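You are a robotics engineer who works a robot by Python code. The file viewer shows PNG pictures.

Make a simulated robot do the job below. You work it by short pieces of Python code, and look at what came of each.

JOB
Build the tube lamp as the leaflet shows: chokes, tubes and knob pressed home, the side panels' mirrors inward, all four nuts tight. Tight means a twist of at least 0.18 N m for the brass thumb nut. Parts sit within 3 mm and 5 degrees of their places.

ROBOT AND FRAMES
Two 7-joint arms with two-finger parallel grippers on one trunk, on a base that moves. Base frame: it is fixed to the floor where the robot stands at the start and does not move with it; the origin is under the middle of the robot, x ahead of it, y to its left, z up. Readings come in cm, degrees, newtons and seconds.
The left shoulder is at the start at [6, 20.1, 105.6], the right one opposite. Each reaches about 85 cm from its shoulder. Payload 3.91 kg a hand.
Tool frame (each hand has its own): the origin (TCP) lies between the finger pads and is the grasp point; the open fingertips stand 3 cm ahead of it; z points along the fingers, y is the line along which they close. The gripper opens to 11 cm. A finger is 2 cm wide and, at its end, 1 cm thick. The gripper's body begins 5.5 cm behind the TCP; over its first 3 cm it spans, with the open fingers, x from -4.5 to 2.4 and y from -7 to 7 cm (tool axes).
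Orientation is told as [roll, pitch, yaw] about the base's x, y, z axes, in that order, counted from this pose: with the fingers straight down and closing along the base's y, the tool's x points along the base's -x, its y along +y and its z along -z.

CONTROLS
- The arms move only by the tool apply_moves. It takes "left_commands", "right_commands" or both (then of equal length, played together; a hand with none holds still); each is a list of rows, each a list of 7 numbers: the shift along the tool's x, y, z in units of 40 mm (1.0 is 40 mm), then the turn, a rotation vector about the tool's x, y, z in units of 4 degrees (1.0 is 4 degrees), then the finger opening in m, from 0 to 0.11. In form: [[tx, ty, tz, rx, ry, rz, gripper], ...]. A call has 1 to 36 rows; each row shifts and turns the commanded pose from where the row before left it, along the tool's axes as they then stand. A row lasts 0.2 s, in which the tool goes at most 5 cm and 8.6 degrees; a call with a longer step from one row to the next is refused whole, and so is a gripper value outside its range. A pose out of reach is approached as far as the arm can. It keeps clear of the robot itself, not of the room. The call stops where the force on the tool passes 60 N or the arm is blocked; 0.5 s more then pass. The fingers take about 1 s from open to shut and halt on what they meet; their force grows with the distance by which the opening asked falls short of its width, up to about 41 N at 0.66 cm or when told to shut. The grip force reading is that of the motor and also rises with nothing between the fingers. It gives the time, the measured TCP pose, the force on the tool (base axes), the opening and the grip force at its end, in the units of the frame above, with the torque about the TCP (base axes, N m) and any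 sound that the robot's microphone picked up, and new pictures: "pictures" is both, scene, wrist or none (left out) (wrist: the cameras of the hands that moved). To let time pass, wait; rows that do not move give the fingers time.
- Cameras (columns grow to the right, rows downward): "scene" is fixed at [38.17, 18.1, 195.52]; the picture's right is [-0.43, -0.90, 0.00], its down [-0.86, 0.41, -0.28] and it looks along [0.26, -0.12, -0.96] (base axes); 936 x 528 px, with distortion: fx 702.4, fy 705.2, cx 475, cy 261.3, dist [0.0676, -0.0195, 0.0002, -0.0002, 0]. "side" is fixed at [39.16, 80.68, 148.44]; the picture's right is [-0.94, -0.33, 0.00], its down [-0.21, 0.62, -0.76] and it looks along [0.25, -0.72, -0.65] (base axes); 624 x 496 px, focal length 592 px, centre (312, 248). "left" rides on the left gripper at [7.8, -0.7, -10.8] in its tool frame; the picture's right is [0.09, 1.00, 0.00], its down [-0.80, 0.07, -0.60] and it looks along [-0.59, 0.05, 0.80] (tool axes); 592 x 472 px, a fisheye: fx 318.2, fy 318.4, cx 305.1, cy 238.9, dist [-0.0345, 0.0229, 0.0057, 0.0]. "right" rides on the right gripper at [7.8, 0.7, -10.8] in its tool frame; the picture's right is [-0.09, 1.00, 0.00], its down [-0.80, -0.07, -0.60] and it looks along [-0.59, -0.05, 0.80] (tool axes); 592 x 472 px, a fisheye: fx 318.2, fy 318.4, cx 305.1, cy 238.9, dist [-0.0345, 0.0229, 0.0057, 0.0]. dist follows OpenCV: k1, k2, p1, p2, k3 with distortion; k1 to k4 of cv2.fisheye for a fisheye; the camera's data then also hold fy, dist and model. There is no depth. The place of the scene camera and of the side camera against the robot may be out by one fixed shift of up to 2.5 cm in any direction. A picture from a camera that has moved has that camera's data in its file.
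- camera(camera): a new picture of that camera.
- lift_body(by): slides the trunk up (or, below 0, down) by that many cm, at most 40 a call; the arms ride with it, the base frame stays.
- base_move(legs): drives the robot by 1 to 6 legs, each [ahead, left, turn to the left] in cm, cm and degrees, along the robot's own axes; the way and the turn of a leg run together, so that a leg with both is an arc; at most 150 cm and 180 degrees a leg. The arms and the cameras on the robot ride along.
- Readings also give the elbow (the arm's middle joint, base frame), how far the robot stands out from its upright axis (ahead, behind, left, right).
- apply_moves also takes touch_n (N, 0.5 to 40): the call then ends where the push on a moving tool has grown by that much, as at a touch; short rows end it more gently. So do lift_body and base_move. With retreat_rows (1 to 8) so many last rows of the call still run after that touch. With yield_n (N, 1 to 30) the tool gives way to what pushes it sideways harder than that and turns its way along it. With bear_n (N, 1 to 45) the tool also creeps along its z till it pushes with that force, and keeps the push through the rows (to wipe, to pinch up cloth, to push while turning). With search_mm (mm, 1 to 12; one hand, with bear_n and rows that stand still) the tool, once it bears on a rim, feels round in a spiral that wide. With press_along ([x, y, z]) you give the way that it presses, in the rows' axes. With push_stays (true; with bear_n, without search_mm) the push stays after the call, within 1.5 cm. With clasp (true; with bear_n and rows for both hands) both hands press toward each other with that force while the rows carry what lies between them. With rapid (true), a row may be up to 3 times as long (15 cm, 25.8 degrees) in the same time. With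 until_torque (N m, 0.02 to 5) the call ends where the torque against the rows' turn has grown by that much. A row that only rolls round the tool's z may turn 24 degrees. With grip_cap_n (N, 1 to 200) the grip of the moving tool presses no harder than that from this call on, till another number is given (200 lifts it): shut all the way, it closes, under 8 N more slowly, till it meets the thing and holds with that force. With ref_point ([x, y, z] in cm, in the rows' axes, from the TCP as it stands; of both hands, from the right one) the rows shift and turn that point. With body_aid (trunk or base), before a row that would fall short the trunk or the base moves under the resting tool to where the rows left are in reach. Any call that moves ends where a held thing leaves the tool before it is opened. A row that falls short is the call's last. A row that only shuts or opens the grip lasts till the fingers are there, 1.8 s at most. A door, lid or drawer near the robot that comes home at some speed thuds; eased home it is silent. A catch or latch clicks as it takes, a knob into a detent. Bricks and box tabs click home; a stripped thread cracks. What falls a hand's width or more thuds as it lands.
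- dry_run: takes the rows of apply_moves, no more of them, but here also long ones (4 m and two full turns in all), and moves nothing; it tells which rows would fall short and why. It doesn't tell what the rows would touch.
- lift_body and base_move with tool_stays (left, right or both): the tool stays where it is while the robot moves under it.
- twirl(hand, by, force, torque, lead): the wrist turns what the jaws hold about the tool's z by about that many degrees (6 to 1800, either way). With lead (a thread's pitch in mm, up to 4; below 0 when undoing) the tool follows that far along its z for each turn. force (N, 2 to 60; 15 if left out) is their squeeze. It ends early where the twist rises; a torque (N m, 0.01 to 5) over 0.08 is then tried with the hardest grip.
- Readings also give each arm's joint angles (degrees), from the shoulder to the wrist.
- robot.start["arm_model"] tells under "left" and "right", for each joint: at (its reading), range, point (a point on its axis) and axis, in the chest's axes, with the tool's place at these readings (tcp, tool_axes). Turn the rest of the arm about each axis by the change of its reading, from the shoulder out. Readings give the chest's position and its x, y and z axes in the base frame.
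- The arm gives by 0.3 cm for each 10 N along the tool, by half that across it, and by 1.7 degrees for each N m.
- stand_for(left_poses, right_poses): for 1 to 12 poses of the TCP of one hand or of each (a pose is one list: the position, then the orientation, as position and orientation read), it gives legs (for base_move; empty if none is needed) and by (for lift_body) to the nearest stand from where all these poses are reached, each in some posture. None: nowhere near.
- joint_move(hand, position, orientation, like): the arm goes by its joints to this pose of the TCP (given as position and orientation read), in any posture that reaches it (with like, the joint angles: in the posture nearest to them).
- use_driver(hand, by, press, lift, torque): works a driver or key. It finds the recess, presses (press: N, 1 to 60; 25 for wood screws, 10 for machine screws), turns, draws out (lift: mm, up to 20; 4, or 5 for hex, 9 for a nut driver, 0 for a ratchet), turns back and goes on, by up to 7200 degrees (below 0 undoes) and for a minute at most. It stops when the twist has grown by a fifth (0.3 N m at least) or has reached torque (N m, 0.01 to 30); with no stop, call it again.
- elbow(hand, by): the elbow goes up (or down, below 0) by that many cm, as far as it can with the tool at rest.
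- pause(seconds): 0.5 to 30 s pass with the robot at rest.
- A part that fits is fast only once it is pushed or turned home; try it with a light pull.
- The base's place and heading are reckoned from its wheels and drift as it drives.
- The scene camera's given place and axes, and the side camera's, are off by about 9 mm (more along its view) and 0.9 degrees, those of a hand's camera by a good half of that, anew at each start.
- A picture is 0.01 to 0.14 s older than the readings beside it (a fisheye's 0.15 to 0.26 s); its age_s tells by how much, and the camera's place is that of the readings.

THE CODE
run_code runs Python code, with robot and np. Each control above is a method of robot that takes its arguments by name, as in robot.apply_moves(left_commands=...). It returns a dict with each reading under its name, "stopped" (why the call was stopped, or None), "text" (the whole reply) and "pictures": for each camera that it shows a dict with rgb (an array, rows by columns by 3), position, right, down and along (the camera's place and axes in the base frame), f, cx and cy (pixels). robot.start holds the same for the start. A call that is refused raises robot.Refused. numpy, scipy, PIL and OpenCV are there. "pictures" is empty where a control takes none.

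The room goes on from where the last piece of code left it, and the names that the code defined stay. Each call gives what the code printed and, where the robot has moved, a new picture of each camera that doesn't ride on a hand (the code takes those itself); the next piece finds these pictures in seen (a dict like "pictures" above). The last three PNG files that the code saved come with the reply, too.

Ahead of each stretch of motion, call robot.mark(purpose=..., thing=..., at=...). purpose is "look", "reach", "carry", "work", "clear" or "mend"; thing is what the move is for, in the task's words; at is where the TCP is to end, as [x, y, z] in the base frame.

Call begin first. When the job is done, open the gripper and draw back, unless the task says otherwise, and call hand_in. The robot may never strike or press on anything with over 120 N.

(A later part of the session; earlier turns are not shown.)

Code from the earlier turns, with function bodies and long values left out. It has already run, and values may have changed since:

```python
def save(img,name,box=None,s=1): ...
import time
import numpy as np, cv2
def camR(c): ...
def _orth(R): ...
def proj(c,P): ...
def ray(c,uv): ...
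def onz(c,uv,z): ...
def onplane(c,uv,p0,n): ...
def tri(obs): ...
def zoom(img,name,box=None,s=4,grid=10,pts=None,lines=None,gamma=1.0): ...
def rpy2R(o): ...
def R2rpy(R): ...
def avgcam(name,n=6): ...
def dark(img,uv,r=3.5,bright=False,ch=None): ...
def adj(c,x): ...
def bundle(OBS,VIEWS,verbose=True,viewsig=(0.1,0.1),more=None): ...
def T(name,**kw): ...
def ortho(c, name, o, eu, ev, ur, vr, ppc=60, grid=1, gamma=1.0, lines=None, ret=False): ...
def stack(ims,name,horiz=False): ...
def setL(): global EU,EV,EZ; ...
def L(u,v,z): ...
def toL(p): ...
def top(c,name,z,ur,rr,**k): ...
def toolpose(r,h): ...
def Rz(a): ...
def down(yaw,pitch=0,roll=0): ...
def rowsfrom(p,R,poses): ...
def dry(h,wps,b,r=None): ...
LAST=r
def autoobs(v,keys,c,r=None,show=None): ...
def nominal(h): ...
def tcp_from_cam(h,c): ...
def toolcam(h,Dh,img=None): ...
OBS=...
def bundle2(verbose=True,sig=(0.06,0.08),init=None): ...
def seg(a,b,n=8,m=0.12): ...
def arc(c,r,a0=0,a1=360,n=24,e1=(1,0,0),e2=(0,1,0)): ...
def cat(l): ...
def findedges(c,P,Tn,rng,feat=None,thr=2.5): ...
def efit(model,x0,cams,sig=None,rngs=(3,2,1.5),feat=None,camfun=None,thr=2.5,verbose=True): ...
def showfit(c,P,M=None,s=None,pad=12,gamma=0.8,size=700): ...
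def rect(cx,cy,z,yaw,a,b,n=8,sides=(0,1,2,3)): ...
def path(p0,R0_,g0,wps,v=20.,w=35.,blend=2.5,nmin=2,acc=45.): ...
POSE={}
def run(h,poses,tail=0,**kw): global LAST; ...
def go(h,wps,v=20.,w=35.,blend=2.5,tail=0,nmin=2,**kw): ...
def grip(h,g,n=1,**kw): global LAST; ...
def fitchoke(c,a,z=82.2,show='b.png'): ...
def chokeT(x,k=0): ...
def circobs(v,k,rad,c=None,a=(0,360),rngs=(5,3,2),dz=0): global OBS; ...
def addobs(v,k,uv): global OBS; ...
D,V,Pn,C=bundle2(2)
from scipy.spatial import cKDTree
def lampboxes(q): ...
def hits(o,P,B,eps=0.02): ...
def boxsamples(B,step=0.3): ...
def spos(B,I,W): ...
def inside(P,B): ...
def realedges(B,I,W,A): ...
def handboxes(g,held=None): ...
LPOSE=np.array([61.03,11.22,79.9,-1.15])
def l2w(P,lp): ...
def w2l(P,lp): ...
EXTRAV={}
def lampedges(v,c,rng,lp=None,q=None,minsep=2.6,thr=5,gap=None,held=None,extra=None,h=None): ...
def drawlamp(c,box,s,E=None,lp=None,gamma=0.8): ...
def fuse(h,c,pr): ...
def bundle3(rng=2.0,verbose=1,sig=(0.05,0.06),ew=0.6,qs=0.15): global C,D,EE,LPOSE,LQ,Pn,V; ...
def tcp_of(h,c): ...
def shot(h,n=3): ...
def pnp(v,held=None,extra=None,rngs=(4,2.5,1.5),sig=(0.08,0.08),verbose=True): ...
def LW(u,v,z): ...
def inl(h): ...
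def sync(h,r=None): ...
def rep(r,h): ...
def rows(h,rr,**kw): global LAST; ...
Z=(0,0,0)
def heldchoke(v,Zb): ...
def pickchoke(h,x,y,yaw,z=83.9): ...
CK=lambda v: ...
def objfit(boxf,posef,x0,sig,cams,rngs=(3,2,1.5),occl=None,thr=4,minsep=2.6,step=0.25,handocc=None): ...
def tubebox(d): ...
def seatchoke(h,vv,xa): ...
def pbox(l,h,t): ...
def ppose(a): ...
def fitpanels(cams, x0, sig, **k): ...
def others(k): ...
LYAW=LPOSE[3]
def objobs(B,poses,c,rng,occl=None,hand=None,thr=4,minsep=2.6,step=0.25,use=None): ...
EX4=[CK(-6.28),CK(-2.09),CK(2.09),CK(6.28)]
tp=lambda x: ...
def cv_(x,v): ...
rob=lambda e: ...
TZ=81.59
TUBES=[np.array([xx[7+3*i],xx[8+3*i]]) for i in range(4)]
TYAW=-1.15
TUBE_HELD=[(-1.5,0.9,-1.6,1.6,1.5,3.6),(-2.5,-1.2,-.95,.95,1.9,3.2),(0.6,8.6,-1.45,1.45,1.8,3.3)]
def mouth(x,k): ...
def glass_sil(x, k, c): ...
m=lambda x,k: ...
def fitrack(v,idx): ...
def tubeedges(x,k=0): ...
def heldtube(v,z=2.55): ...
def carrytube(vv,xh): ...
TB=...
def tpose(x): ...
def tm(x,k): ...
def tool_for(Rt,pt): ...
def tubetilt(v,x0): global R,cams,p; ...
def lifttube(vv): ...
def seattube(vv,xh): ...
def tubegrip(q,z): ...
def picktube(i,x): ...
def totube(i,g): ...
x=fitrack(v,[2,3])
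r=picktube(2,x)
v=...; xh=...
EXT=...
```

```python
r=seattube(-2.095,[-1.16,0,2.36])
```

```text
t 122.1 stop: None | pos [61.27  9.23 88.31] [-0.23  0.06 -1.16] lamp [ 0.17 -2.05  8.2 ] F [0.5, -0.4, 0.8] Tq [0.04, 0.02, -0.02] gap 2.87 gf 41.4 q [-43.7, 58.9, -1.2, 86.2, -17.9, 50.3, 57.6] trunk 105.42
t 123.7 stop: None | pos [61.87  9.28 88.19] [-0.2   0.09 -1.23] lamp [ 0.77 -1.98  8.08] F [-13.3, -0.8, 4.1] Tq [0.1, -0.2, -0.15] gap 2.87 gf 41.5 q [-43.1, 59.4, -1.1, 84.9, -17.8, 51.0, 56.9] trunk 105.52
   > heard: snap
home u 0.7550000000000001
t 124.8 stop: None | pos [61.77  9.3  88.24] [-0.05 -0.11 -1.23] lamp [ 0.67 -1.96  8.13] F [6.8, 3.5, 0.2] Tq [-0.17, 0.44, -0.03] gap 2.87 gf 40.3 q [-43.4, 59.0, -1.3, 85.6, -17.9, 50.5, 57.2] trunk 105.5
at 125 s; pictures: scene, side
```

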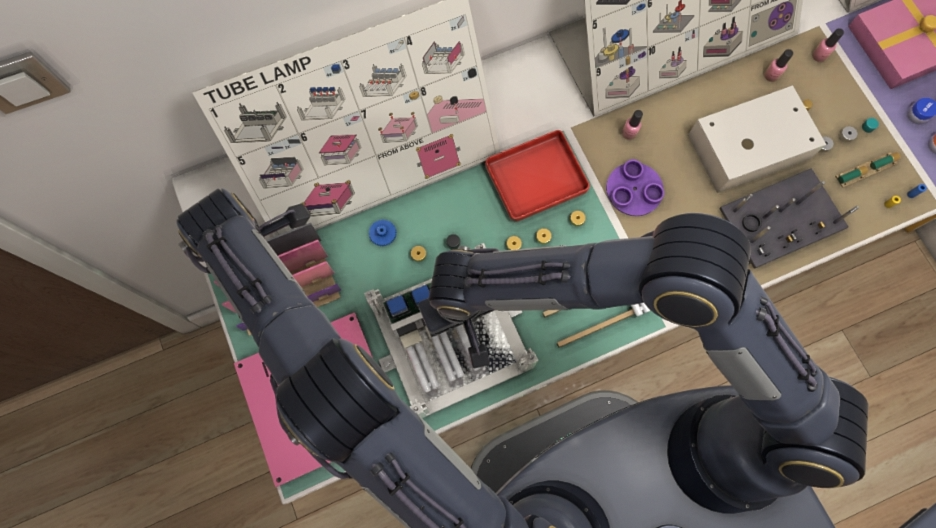

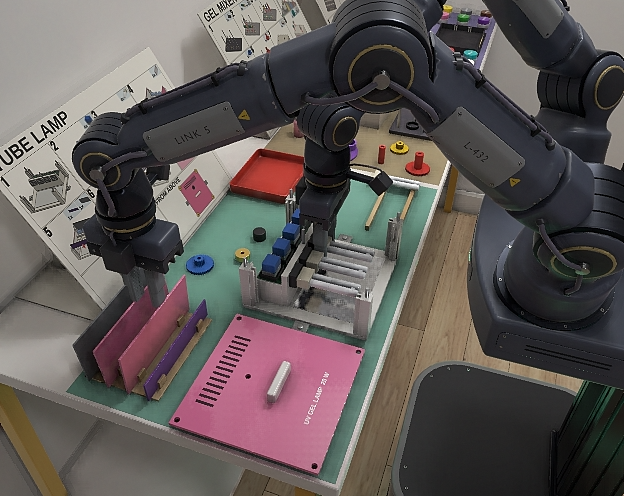

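```python
def totube(i,g,dy=0):
    p=POSE['right'][0]
    robot.mark(purpose='clear',thing='tube',at=[p[0],p[1],94])
    grip('right',g);p=POSE['right'][0];t=tubegrip(TUBES[i],86.6)
    robot.mark(purpose='reach',thing='tube',at=list(t))
    return go('right',[((p[0],p[1]+dy,94.2),LYAW,g),((t[0],t[1]+0.5,93.5),TYAW,3.6),(t,TYAW,3.6)],blend=1.5,tail=2)
r=totube(3,3.22,0.05)
v=shot('right');x=fitrack(v,[3])
```

```text
t 126.5 stop: None | pos [61.88  9.36 88.18] [-0.18  0.04 -1.12] lamp [ 0.77 -1.9   8.07] F [-0.1, -0.2, 0.0] Tq [0.0, 0.05, 0.01] gap 3.16 gf 0.0 q [-43.3, 59.3, -1.2, 85.1, -17.8, 50.9, 57.0] trunk 105.49
t 129.8 stop: None | pos [ 58.84 -19.5   86.47] [ 0.24  0.01 -0.72] lamp [ -1.68 -30.81   6.36] F [-0.2, 0.4, -0.4] Tq [0.01, 0.02, 0.0] gap 3.57 gf 0.0 q [-17.1, 33.8, -11.4, 121.0, -26.5, 31.1, 31.7] trunk 105.53
view right31
x [0.028, -0.0, 81.641, -0.325] 
sd [0.016, 0.005, 0.025, 0.197] med 0.24
at 130 s; pictures: scene, side, b.png
```

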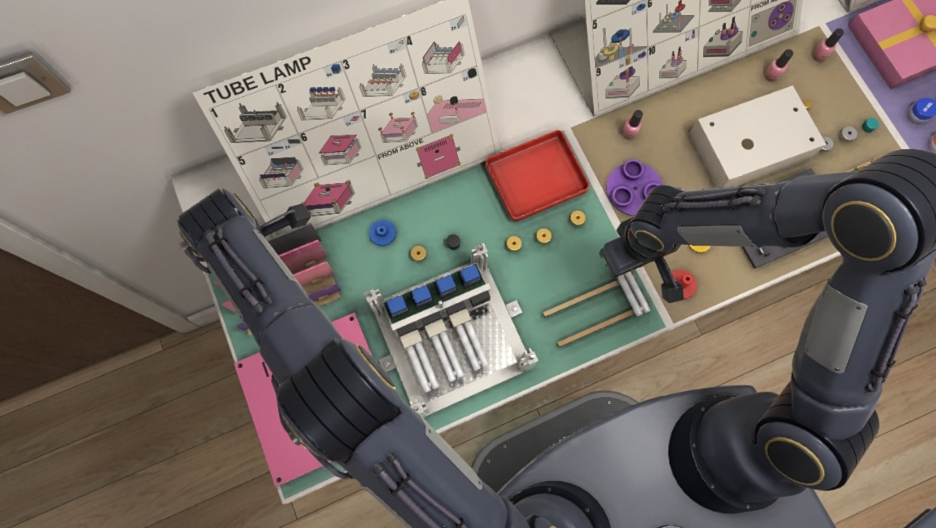

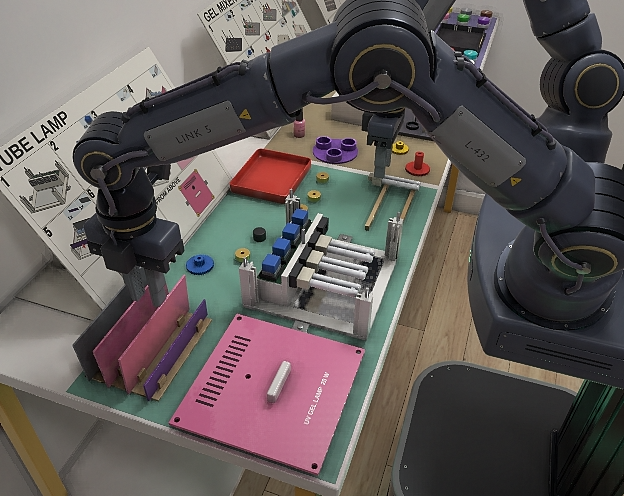

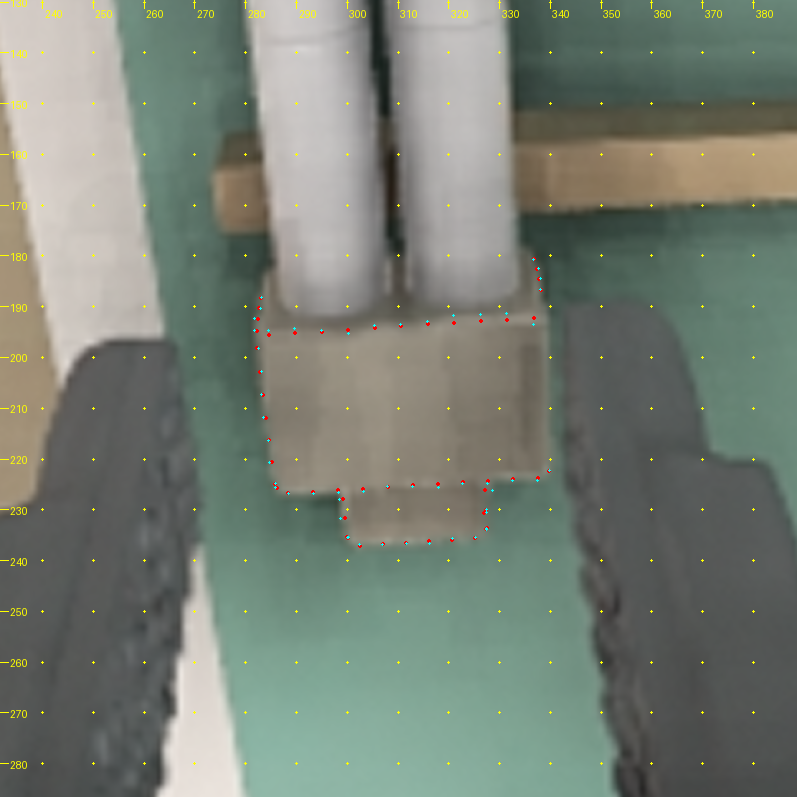

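```python
x[2]=TZ;x[0]+=0.03
r=picktube(3,x);v=None
if not r['stopped']:
    v,xh=lifttube(-6.0)
if v:
    EXT=EX4+[TB(6.28),TB(2.09),TB(-2.09)]
    E=pnp(v,TUBE_HELD,EXT);x2=heldtube(v,xh[2])
    drawlamp(C[v],(170,0,560,320),4,E).save('a.png')
```

```text
t 131.3 stop: None | pos [ 59.38 -19.2   83.92] [ 0.23  0.22 -1.71] lamp [ -1.15 -30.51   3.81] F [-0.1, 0.5, -0.3] Tq [0.0, 0.0, 0.02] gap 3.46 gf 0.0 q [-16.7, 38.9, -12.5, 119.8, -26.9, 27.1, 33.3] trunk 105.53
t 132.5 stop: None | pos [ 59.38 -19.17  84.07] [ 0.07  0.13 -1.76] lamp [ -1.15 -30.47   3.96] F [-0.6, -1.1, 1.5] Tq [-0.01, 0.02, 0.0] gap 2.9 gf 41.1 q [-17.0, 38.9, -12.6, 119.8, -27.0, 27.1, 33.5] trunk 105.53
view right32
x [-1.137  0.051  2.522  9.384] sd [0.007 0.011 0.012 0.002] n 36 med 0.25
t 133.7 stop: None | pos [ 59.3  -19.21  87.89] [ 0.01  0.14 -1.26] lamp [ -1.23 -30.52   7.78] F [-1.4, -0.1, 0.1] Tq [-0.03, -0.01, 0.03] gap 2.9 gf 41.0 q [-17.9, 32.3, -11.0, 119.7, -25.4, 34.2, 31.6] trunk 105.53
view right33
x [-0.976  0.     2.367  9.384] sd [0.006 0.008 0.011 0.002] n 38 med 0.25
shift [ 0.16  -0.051 -0.156  0.   ]
at 134 s; pictures: scene, side, b.png
```

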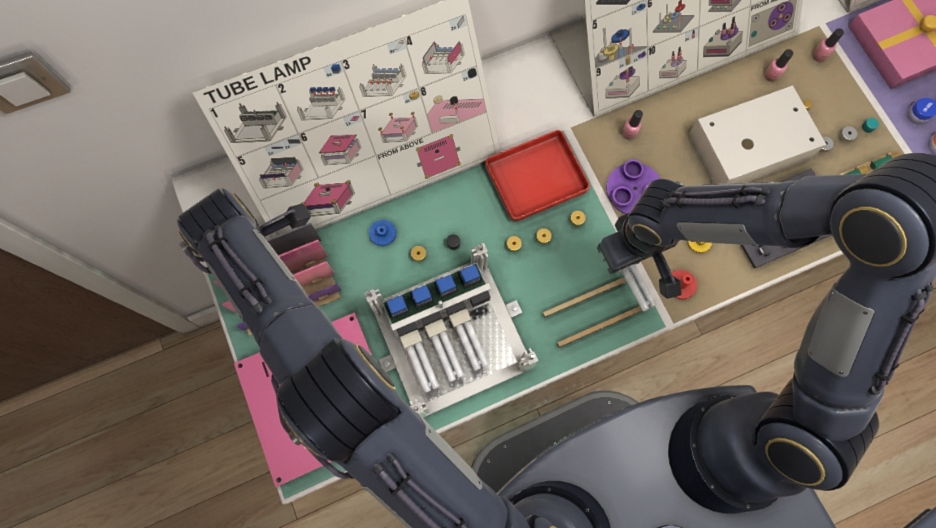

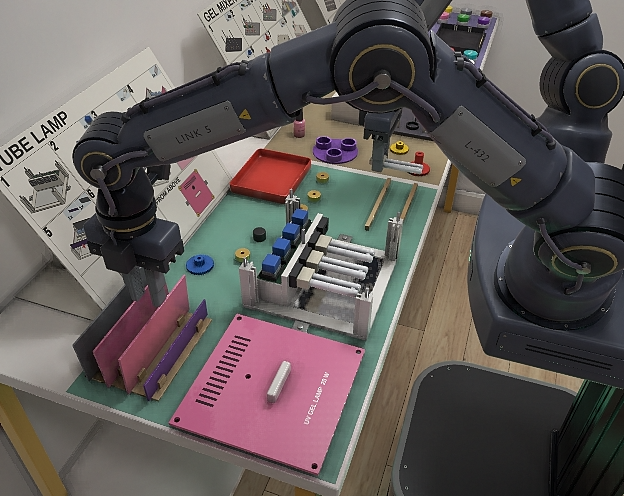

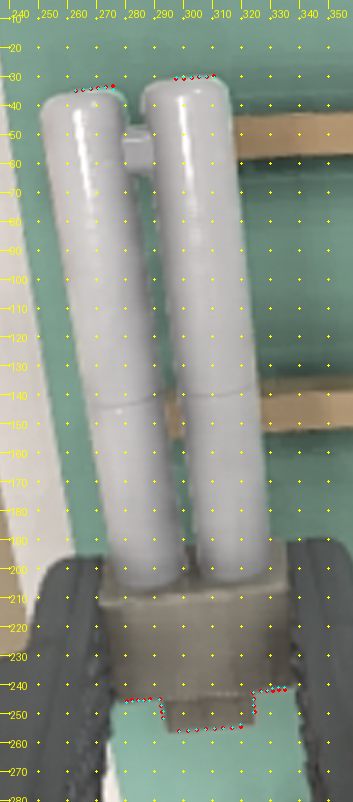

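```python
xg=tubetilt('right33',[-1.0,0,2.35,0,0])
stack([zoom(C[k]['rgb'],None,(240,20,370,275),3.6,grid=20,gamma=0.7) for k in['right29','right32','right33']],'a.png',True)
```

```text
x [-1.018 -0.01   2.425  1.052 -0.06 ] sd [0.015 0.005 0.023 0.054 0.212] n 101 med 0.24
at 134 s; pictures: c.png, a.png
```

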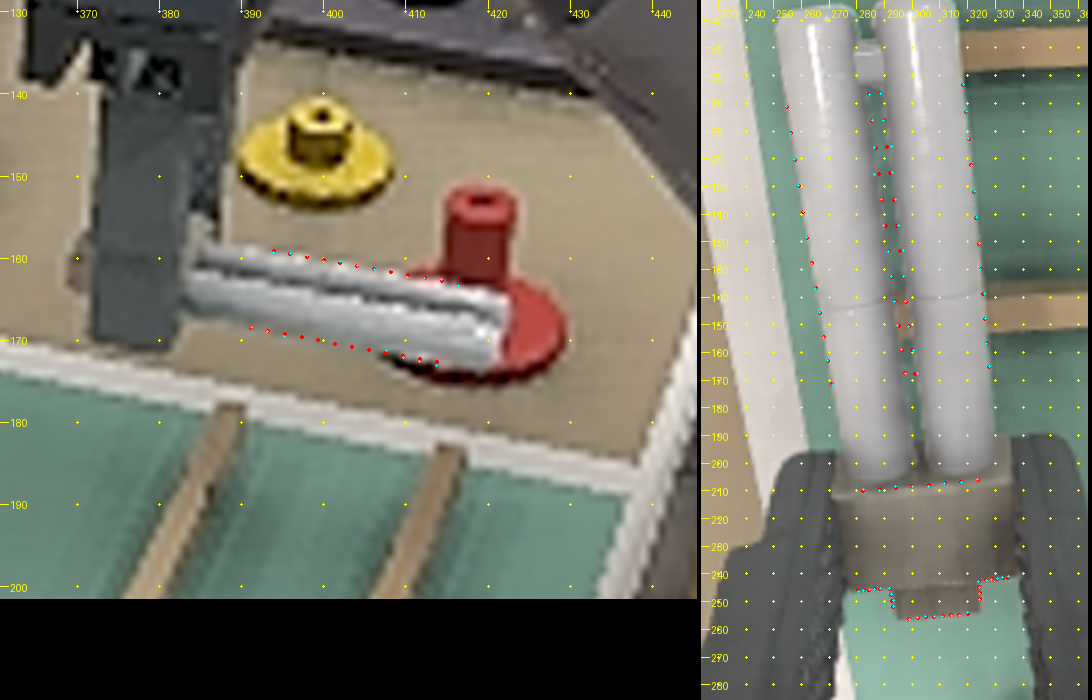

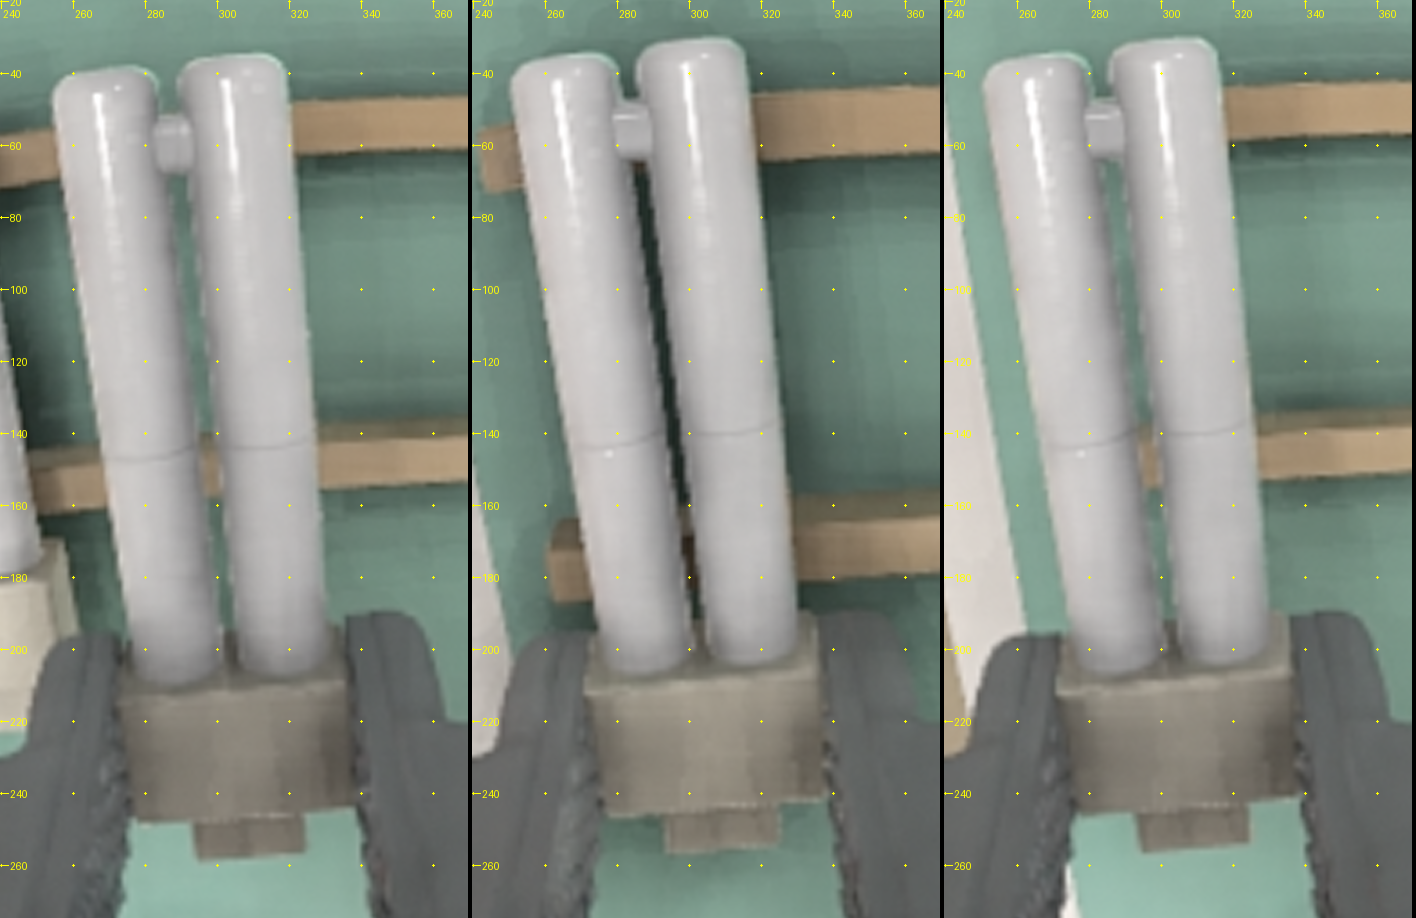

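```python
p=POSE['right'][0];t=LW(-0.65,-6.05,10.1);YW=LYAW-0.85
robot.mark(purpose='carry',thing='tube',at=list(t))
r=go('right',[((p[0],p[1]+1,95.0),YW,0),((t[0],t[1],95.0),YW,0),(t,YW,0)],blend=2.0,tail=2)
v=shot('right');EXT=EX4+[TB(6.28),TB(2.09),TB(-2.09)]
E=pnp(v,TUBE_HELD,EXT);x2=heldtube(v,2.37);xg=tubetilt(v,[-1,0,2.37,1,0])
drawlamp(C[v],(170,0,560,320),4,E).save('a.png')
```

```text
t 136.6 stop: None | pos [60.42  5.19 90.18] [-0.27 -0.31 -1.8 ] lamp [-0.6  -6.11 10.07] F [0.5, 0.8, -0.1] Tq [0.01, 0.01, 0.0] gap 2.9 gf 41.2 q [-41.9, 51.7, -1.3, 94.1, -19.2, 49.1, 57.4] trunk 105.32
view right34
pnp [ 0.06 -0.05 -0.05 -0.27 -0.    0.11] n 825 med 0.39 tcp in lamp [-0.62 -6.05 10.12] [-0.23 -0.58 -1.88]
x [-0.991  0.038  2.328  9.384] sd [0.006 0.01  0.011 0.002] n 38 med 0.37
x [-0.994  0.022  2.334  1.12   0.401] sd [0.016 0.008 0.023 0.081 0.189] n 102 med 0.33
at 137 s; pictures: scene, side, b.png, c.png, a.png
```

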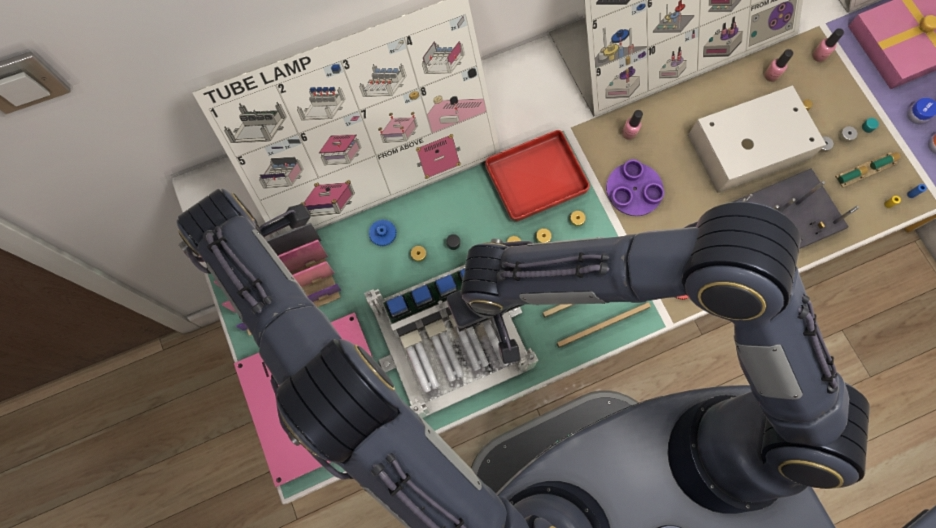

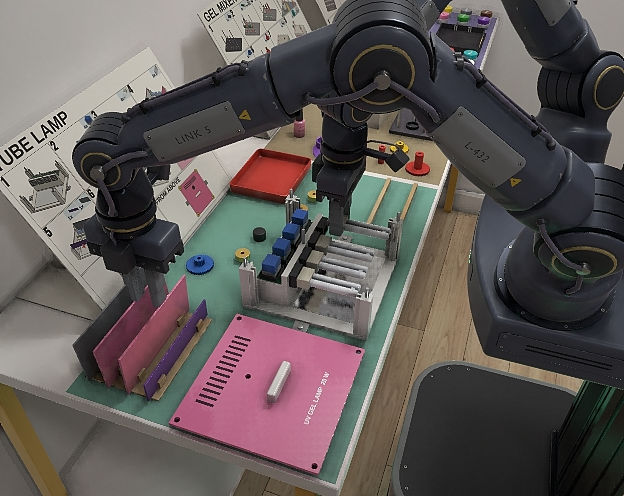

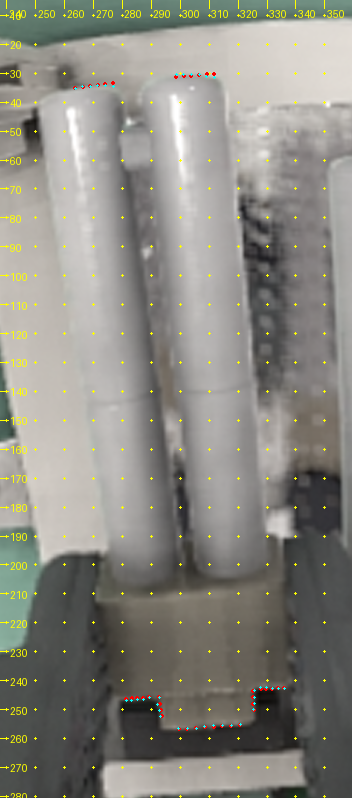

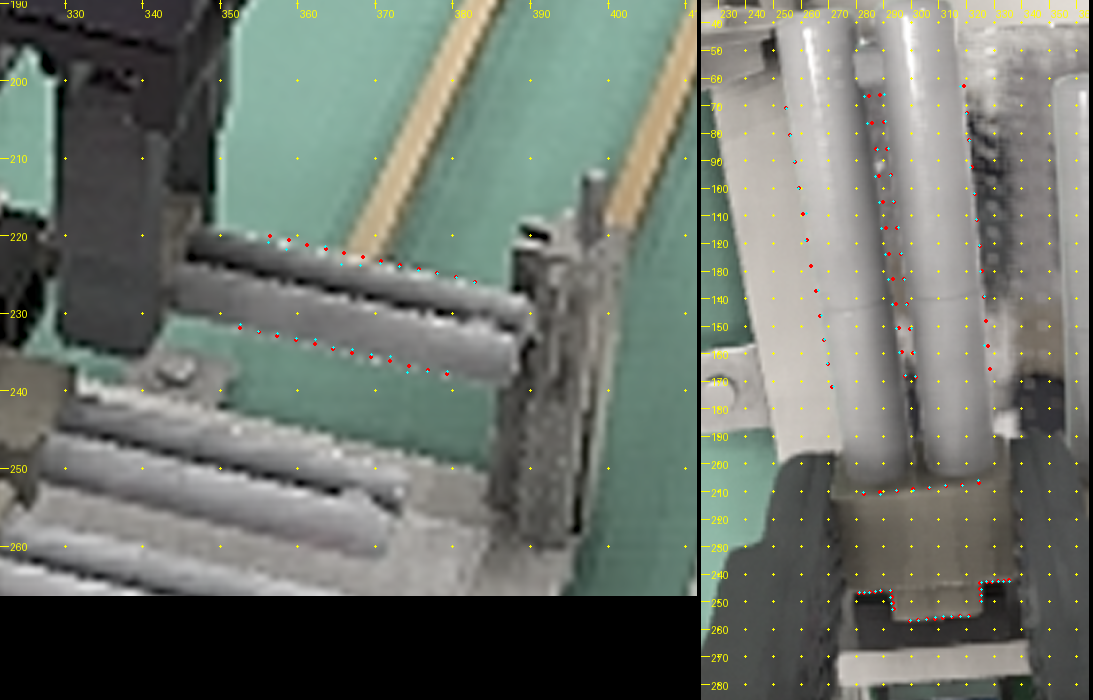

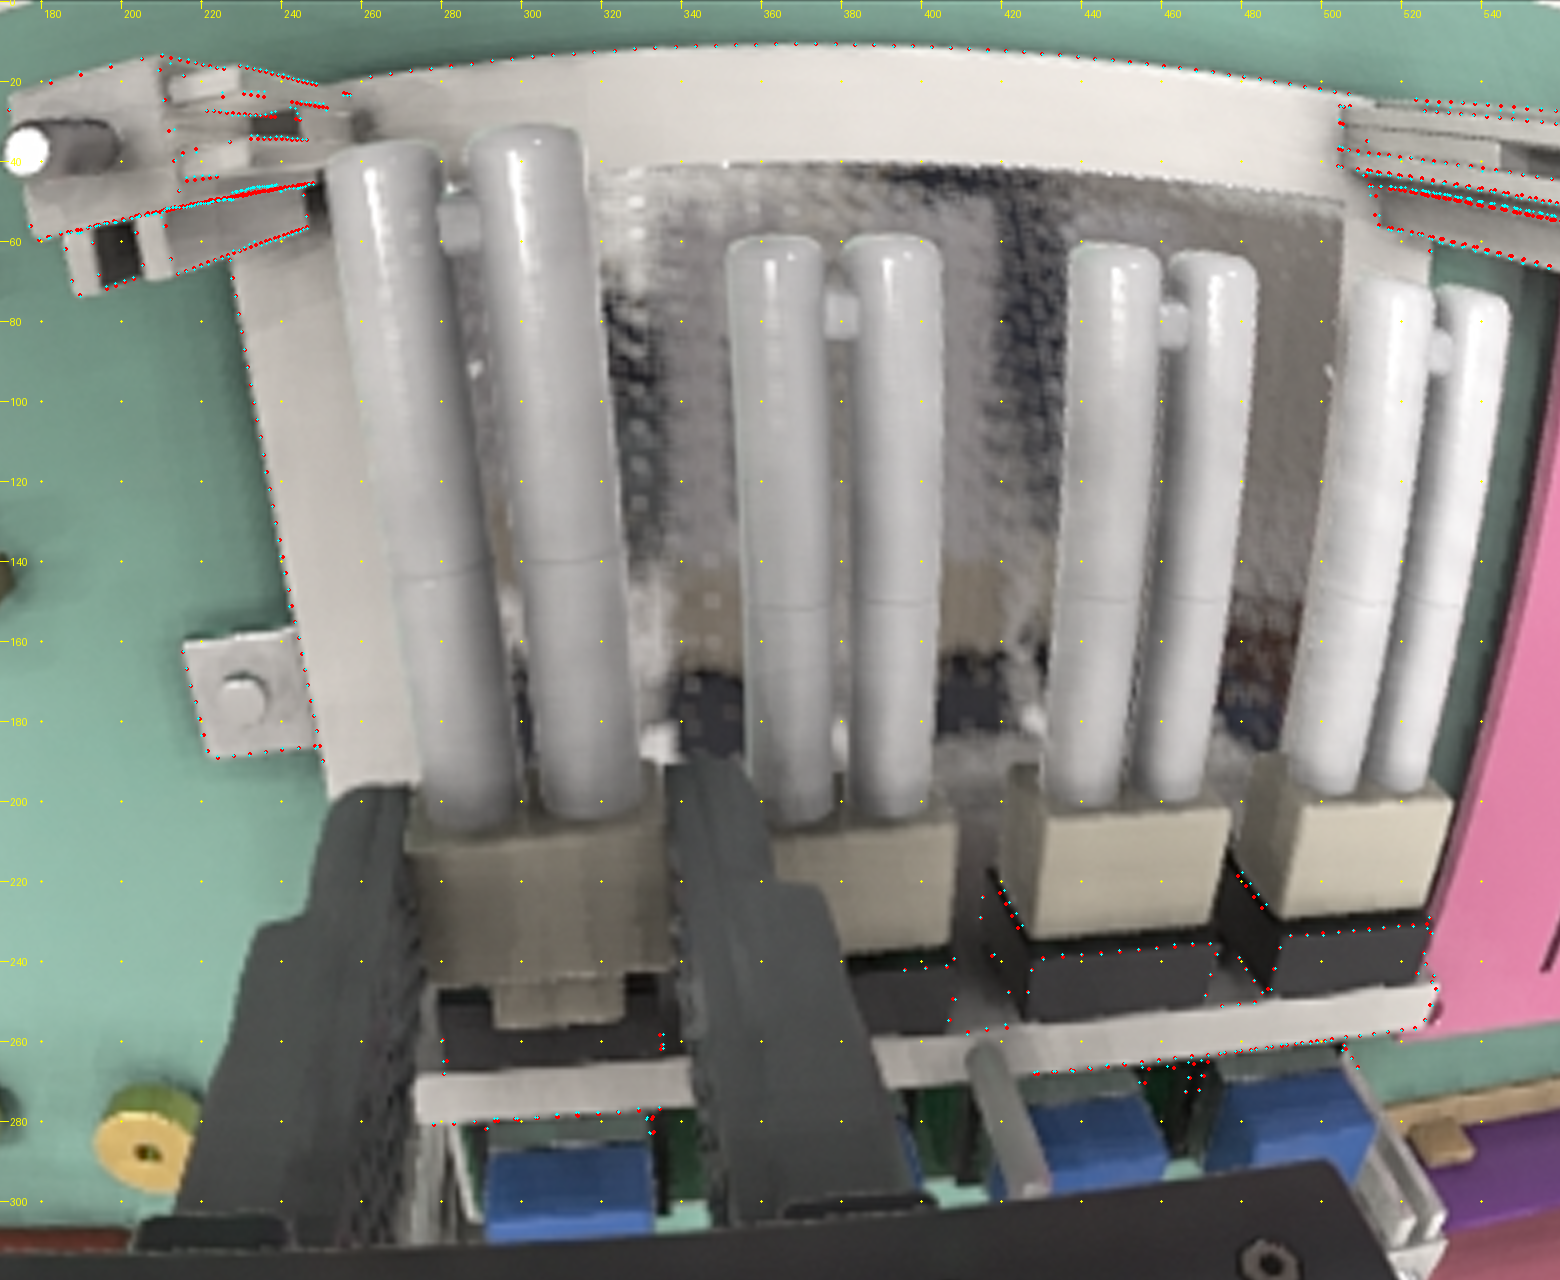

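```python
def seattube(vv,xh,yaw):
    uh=1.915+xh[0];z=5.75+xh[2];v_=vv-xh[1]
    robot.mark(purpose='work',thing='tube',at=list(LW(uh,v_,z)))
    r=go('right',[(LW(uh-1.55,v_,9.8),yaw,0),(LW(uh-1.55,v_-0.02,z+0.15),yaw,0),(LW(uh-1.25,v_-0.01,z),yaw,0),(LW(uh-0.5,v_,z),yaw,0)],v=2.0,blend=0.15,touch_n=5)
    if r['stopped'] or abs(r['right_ft_force'][0])>3.5: return r
    r=rows('right',[(-0.25,0,0),(-0.25,0,0),(-0.2,0,0),(-0.15,0,0),(-0.1,0,0),Z,Z],touch_n=22)
    print('home u',uh)
    if 'snap' in r['text']:
        d=max(0,-r['right_ft_force'][0])/25+0.17
        r=rows('right',[(d*.55,0,0),(d*.3,0,0),(d*.15,0,0),Z,Z])
    return r
r=seattube(-6.28,[-0.99,0.03,2.35],LYAW-0.9)
```

```text
t 138.7 stop: None | pos [61.37  5.02 88.18] [-0.08  0.25 -1.79] lamp [ 0.35 -6.25  8.07] F [0.7, 0.0, -0.1] Tq [-0.02, -0.01, 0.0] gap 2.9 gf 41.2 q [-40.2, 54.4, -1.6, 93.0, -19.4, 47.3, 56.1] trunk 105.32
t 140.3 stop: None | pos [61.93  5.04 88.25] [ 0.07  0.39 -1.75] lamp [ 0.91 -6.22  8.14] F [-12.3, 0.1, 3.2] Tq [0.08, -0.12, -0.04] gap 2.89 gf 41.0 q [-39.5, 55.0, -1.5, 91.7, -19.2, 47.9, 55.1] trunk 105.53
   > heard: snap
home u 0.925
t 141.4 stop: None | pos [61.93  5.   88.22] [ 0.06  0.22 -1.8 ] lamp [ 0.91 -6.26  8.11] F [4.2, 0.8, -1.9] Tq [0.02, 0.05, 0.04] gap 2.89 gf 40.6 q [-39.8, 54.7, -1.6, 92.2, -19.3, 47.5, 55.5] trunk 105.57
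at 141 s; pictures: scene, side
```

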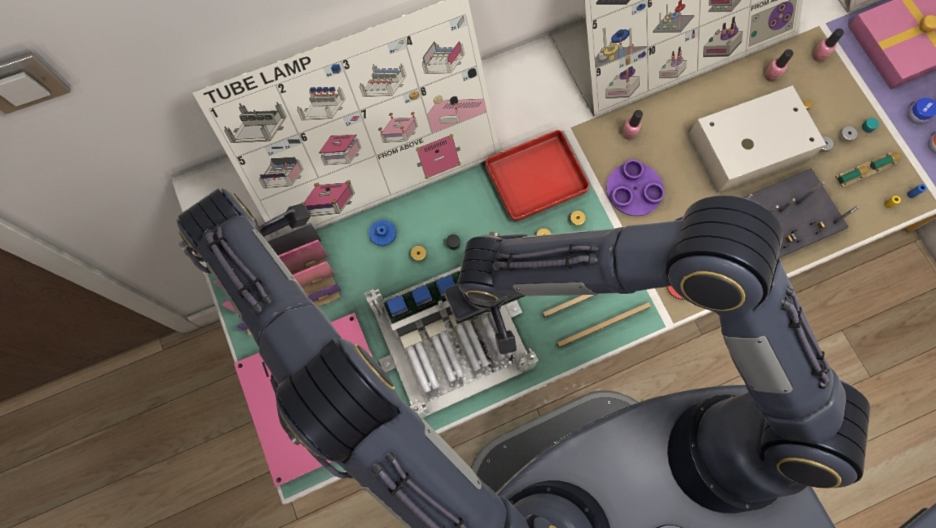

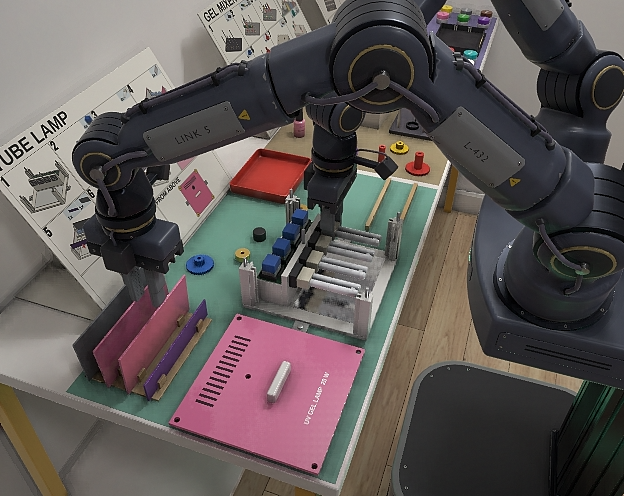

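```python
p=POSE['right'][0]
robot.mark(purpose='clear',thing='tube',at=[70.5,-17,93])
grip('right',3.22);p=POSE['right'][0]
r=go('right',[((p[0],p[1],94.4),LYAW-0.9,3.22),((70.5,-17,94),0,4.0),((70.5,-17,91),0,4.0)],blend=1.5,tail=1)
v=shot('right');EXT=EX4+[TB(6.28),TB(2.09),TB(-2.09),TB(-6.28)];pnp(v,None,EXT)
_le0=lampedges
def lampedges(v,c,rng,**k):
    e=_le0(v,c,rng,**k)
    if e is None or len(e[0])<2: return e
    keep=[];tree=cKDTree(e[2]);dead=np.zeros(len(e[0]),bool)
    for i in range(len(dead)):
        if not dead[i]:
            keep.append(i);dead[tree.query_ball_point(e[2][i],2.5)]=True
    return tuple(a[keep] for a in e)
for k in ['N2','N3','N4']: circobs(v,k,1.28)
VN=v
addobs('left13','LFR',dark(C['left13']['rgb'],(438.5,60),7.5,ch=0));addobs('left13','LC',dark(C['left13']['rgb'],(472,180),5.5,ch=0))
EXTRAV['left13']=EX4
LV=['scene0','side0','left0','right0','left1','right1','right2','right4','right5','right7','right9','left12','left13','right16','right18','right25','right30','right34',VN]
OBS=[o for o in OBS if o[0] not in('right6','left11','right14')]
t=time.time();ED=bundle3(1.5,sig=(0.07,0.07));print(time.time()-t)
```

```text
t 142.9 stop: None | pos [61.84  5.01 88.28] [-0.05  0.34 -1.8 ] lamp [ 0.83 -6.25  8.17] F [-0.2, -0.5, -0.7] Tq [-0.02, 0.0, 0.03] gap 3.16 gf 0.1 q [-39.8, 54.8, -1.6, 91.9, -19.2, 47.9, 55.5] trunk 105.42
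t 146.0 stop: None | pos [ 70.23 -17.08  90.87] [ 0.36  0.13 -0.24] lamp [  9.66 -28.17  10.76] F [-0.5, 0.7, 0.5] Tq [-0.01, 0.03, 0.0] gap 3.97 gf 0.0 q [-14.0, 40.6, -5.1, 94.8, -21.1, 50.2, 24.7] trunk 105.54
view right35
pnp [-0.02  0.06 -0.03 -0.03 -0.02 -0.14] n 135 med 0.24 tcp in lamp [  9.7  -28.19  10.83] [ 0.26  0.11 -0.14]
x [70.979 -4.96   1.273] sd [0.007 0.008 0.005] n 32 med 0.13
x [ 70.143 -10.167   1.282] sd [0.007 0.007 0.005] n 32 med 0.12
x [ 70.573 -16.99    1.279] sd [0.007 0.006 0.005] n 32 med 0.13
E [ 0.06 -0.04  0.02  0.94  3.  ] cost 879.3 lamp [61.151 11.297 80.087 -1.131]
{'B': 10.26, 'zb': 0.46, 'a1': 3.21, 'a2': 4.19, 'b': 8.34, 'zw': 6.99, 'u2': 8.6, 'zk': 4.77, 'pu': 8.5, 'pb': 8.15, 'zp': 4.97, 'us': 6.69, 'ia': 2.32, 'ib': 2.72, 't': 0.28, 'zr': 5.61, 'pitch': 4.2, 's1': 2.02, 'sw': 1.51, 'zs1': 4.52, 'zs2': 6.96, 'pc': 9.47, 'pw': 0.78, 'zt': 8.21, 'sl': 0.24, 'ft': 0.3, 'fl': 0.7, 'zf': 8.03, 'tb': 12.46, 'tw': 1.17, 'tz': 0.18}
scene [-0.55 -2.42  0.68 -0.11  0.28 -0.86]
side [-1.18 -0.54  0.63  0.22  0.64 -0.06]
left [-0.24 -0.1  -0.72  0.25 -0.05  0.2 ]
right [-0.1  -0.24  0.19  0.63  0.01 -0.05]
mount left [  8.12  -1.04 -11.33]
mount right [  7.95   0.69 -10.52]
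left0 [ 0.   -0.02  0.05  0.02  0.02 -0.03]
right0 [-0.01 -0.01 -0.01  0.03 -0.02  0.02]
left1 [ 0.05 -0.03 -0.13  0.01  0.03 -0.02]
right1 [ 0.06 -0.14 -0.17  0.1   0.07  0.01]
right2 [-0.01 -0.03  0.12  0.06 -0.07 -0.05]
right4 [ 0.02  0.12 -0.03  0.02  0.03  0.01]
right5 [-0.07 -0.   -0.01  0.01  0.01  0.04]
right7 [-0.01  0.1   0.04 -0.03  0.03  0.02]
right8 [ 0.05 -0.03  0.03  0.    0.01  0.01]
right9 [ 0.07  0.01  0.    0.03 -0.01 -0.02]
left10 [-0.01 -0.08  0.01  0.02 -0.02  0.01]
left12 [ 0.   -0.05  0.03 -0.01  0.01  0.03]
left13 [-0.02 -0.11  0.    0.04 -0.03 -0.02]
right16 [-0.02  0.01  0.   -0.02 -0.   -0.08]
right18 [-0.05  0.03 -0.02 -0.01  0.02 -0.02]
right25 [-0.03 -0.04 -0.03 -0.06 -0.01  0.02]
right30 [ 0.01  0.12  0.04 -0.07 -0.01  0.01]
right34 [ 0.07  0.02 -0.01 -0.07 -0.02  0.02]
right35 [-0.04  0.01 -0.   -0.02 -0.03  0.01]
50.72334051132202
at 146 s; pictures: scene, side
```

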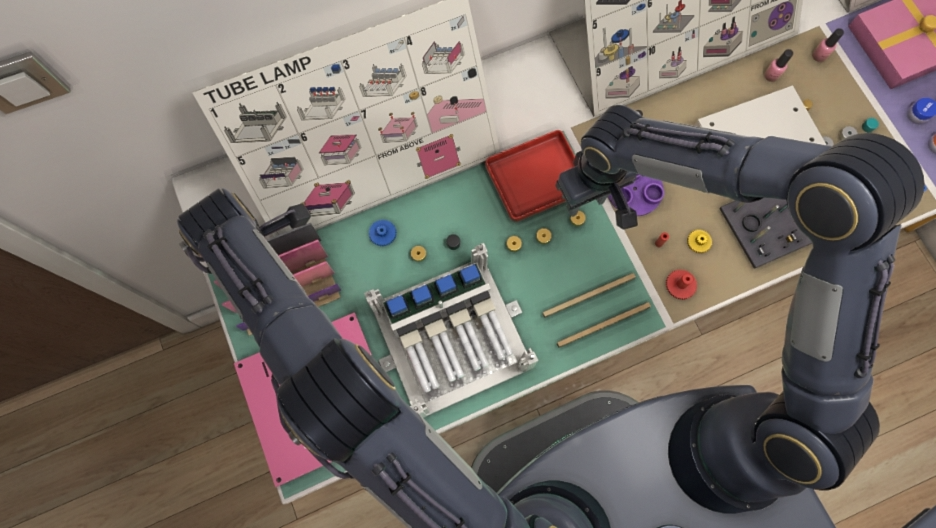

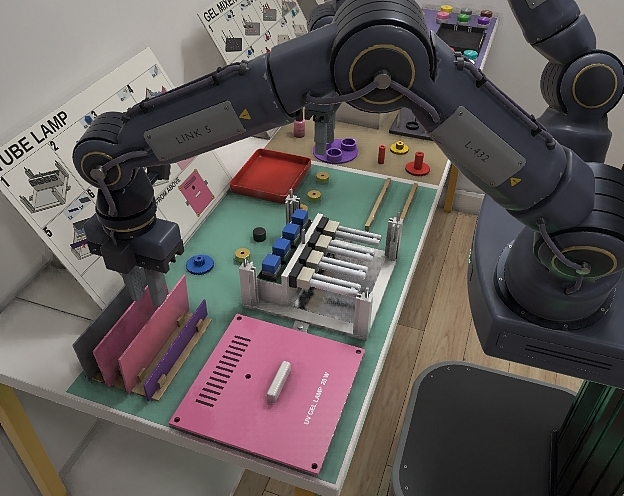

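```python
LYAW=LPOSE[3];EXT=EX4+[TB(6.28),TB(2.09),TB(-2.09),TB(-6.28)]
sync('left',LAST);vl=shot('left');pnp(vl,None,EXT);c=C[vl]
def ptop(x,z,sg=1,Ln=17.25,span=(-8.3,1.0)):
    # x: centre x, y, yaw, thickness; sg=+1: camera on the -y side
    Q=Rz(x[2]);o=np.array([x[0],x[1],z]);f=lambda a,b:o+Q@np.array([a,sg*b,0])
    return cat([seg(f(s*x[3]/2,span[0]),f(s*x[3]/2,span[1]),20,0) for s in(-1,1)]+[seg(f(-.08,-Ln/2),f(.08,-Ln/2),5,0)])
ims=[];PT={}
for k,z,x0 in [('p3',87.8,[79.1,33.4,-1.1,.3]),('p2',87.8,[83.0,33.3,-1.1,.3]),('pur',83.55,[76.3,33.45,-1.1,.3]),('grey',87.8,[86.0,33.25,-1.1,.3])]:
    m=lambda x,kk:ptop(x,z)
    x,M=efit(m,x0,{0:c},sig=[.5,.5,1,.1],rngs=(3,2,1.5),thr=1.5);PT[k]=x
    ims.append(showfit(c,m(x,0)[0],M[0],pad=14,size=1000))
stack(ims,'a.png',True)
print(POSE['left'][0])
```

```text
view left36
pnp [-0.14 -0.23 -0.12 -0.31  0.04  0.01] n 82 med 0.16 tcp in lamp [17.92 22.12 13.6 ] [ 0.17 -0.18 88.73]
x [79.095 33.417 -1.221  0.288] sd [0.006 0.008 0.064 0.006] n 45 med 0.12
x [83.01  33.344 -1.251  0.299] sd [0.006 0.007 0.062 0.007] n 45 med 0.12
x [76.249 33.516 -1.181  0.251] sd [0.007 0.01  0.081 0.008] n 45 med 0.12
x [86.051 33.291 -1.174  0.   ] sd [0.006 0.008 0.067 0.007] n 45 med 0.11
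[79.50149636 33.05767265 93.68990175]
at 146 s; pictures: a.png
```

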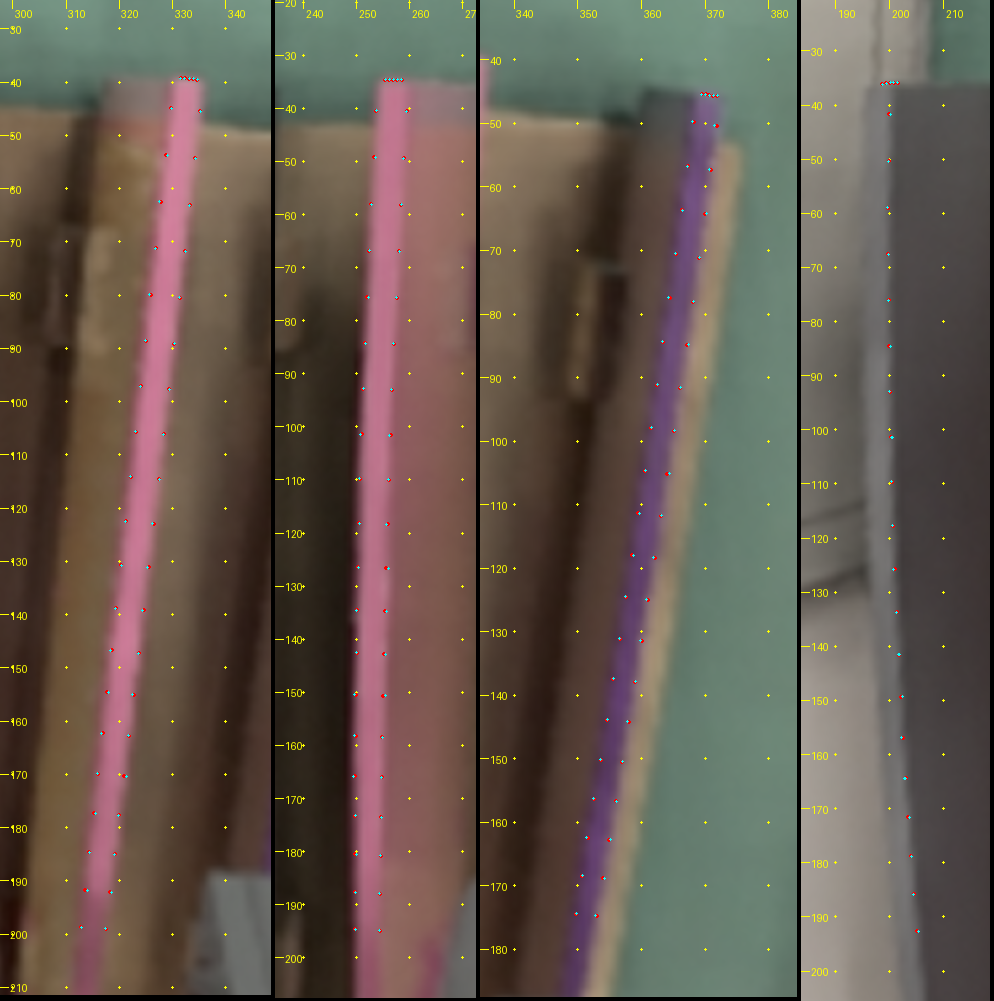

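```python
t=np.array([79.38,33.42,88.8])
robot.mark(purpose='reach',thing='side panel',at=list(t))
r=go('left',[(t+[0,0,2.6],88.8,2.0),(t,88.8,2.0)],v=8,blend=0.8,touch_n=4)
if not r['stopped']:
    r=grip('left',0,n=3)
v=shot('left')
zoom(C[v]['rgb'],'a.png',(230,0,410,300),4,grid=20)
```

```text
t 148.3 stop: None | pos [79.36 33.57 88.66] [-0.17  0.38 88.68] lamp [17.76 22.63  8.57] F [-0.6, 0.3, 0.2] Tq [0.01, 0.02, 0.02] gap 2.03 gf 0.1 q [5.9, 50.6, -19.0, 64.4, -4.6, 60.4, 73.2] trunk 105.54
t 149.5 stop: None | pos [79.27 33.68 88.69] [-0.11  0.47 88.73] lamp [17.68 22.74  8.6 ] F [1.0, 1.1, -0.2] Tq [0.01, -0.02, 0.06] gap 0.19 gf 40.8 q [6.0, 50.6, -19.0, 64.2, -4.6, 60.4, 73.1] trunk 105.54
view left37
at 150 s; pictures: scene, side, a.png
```

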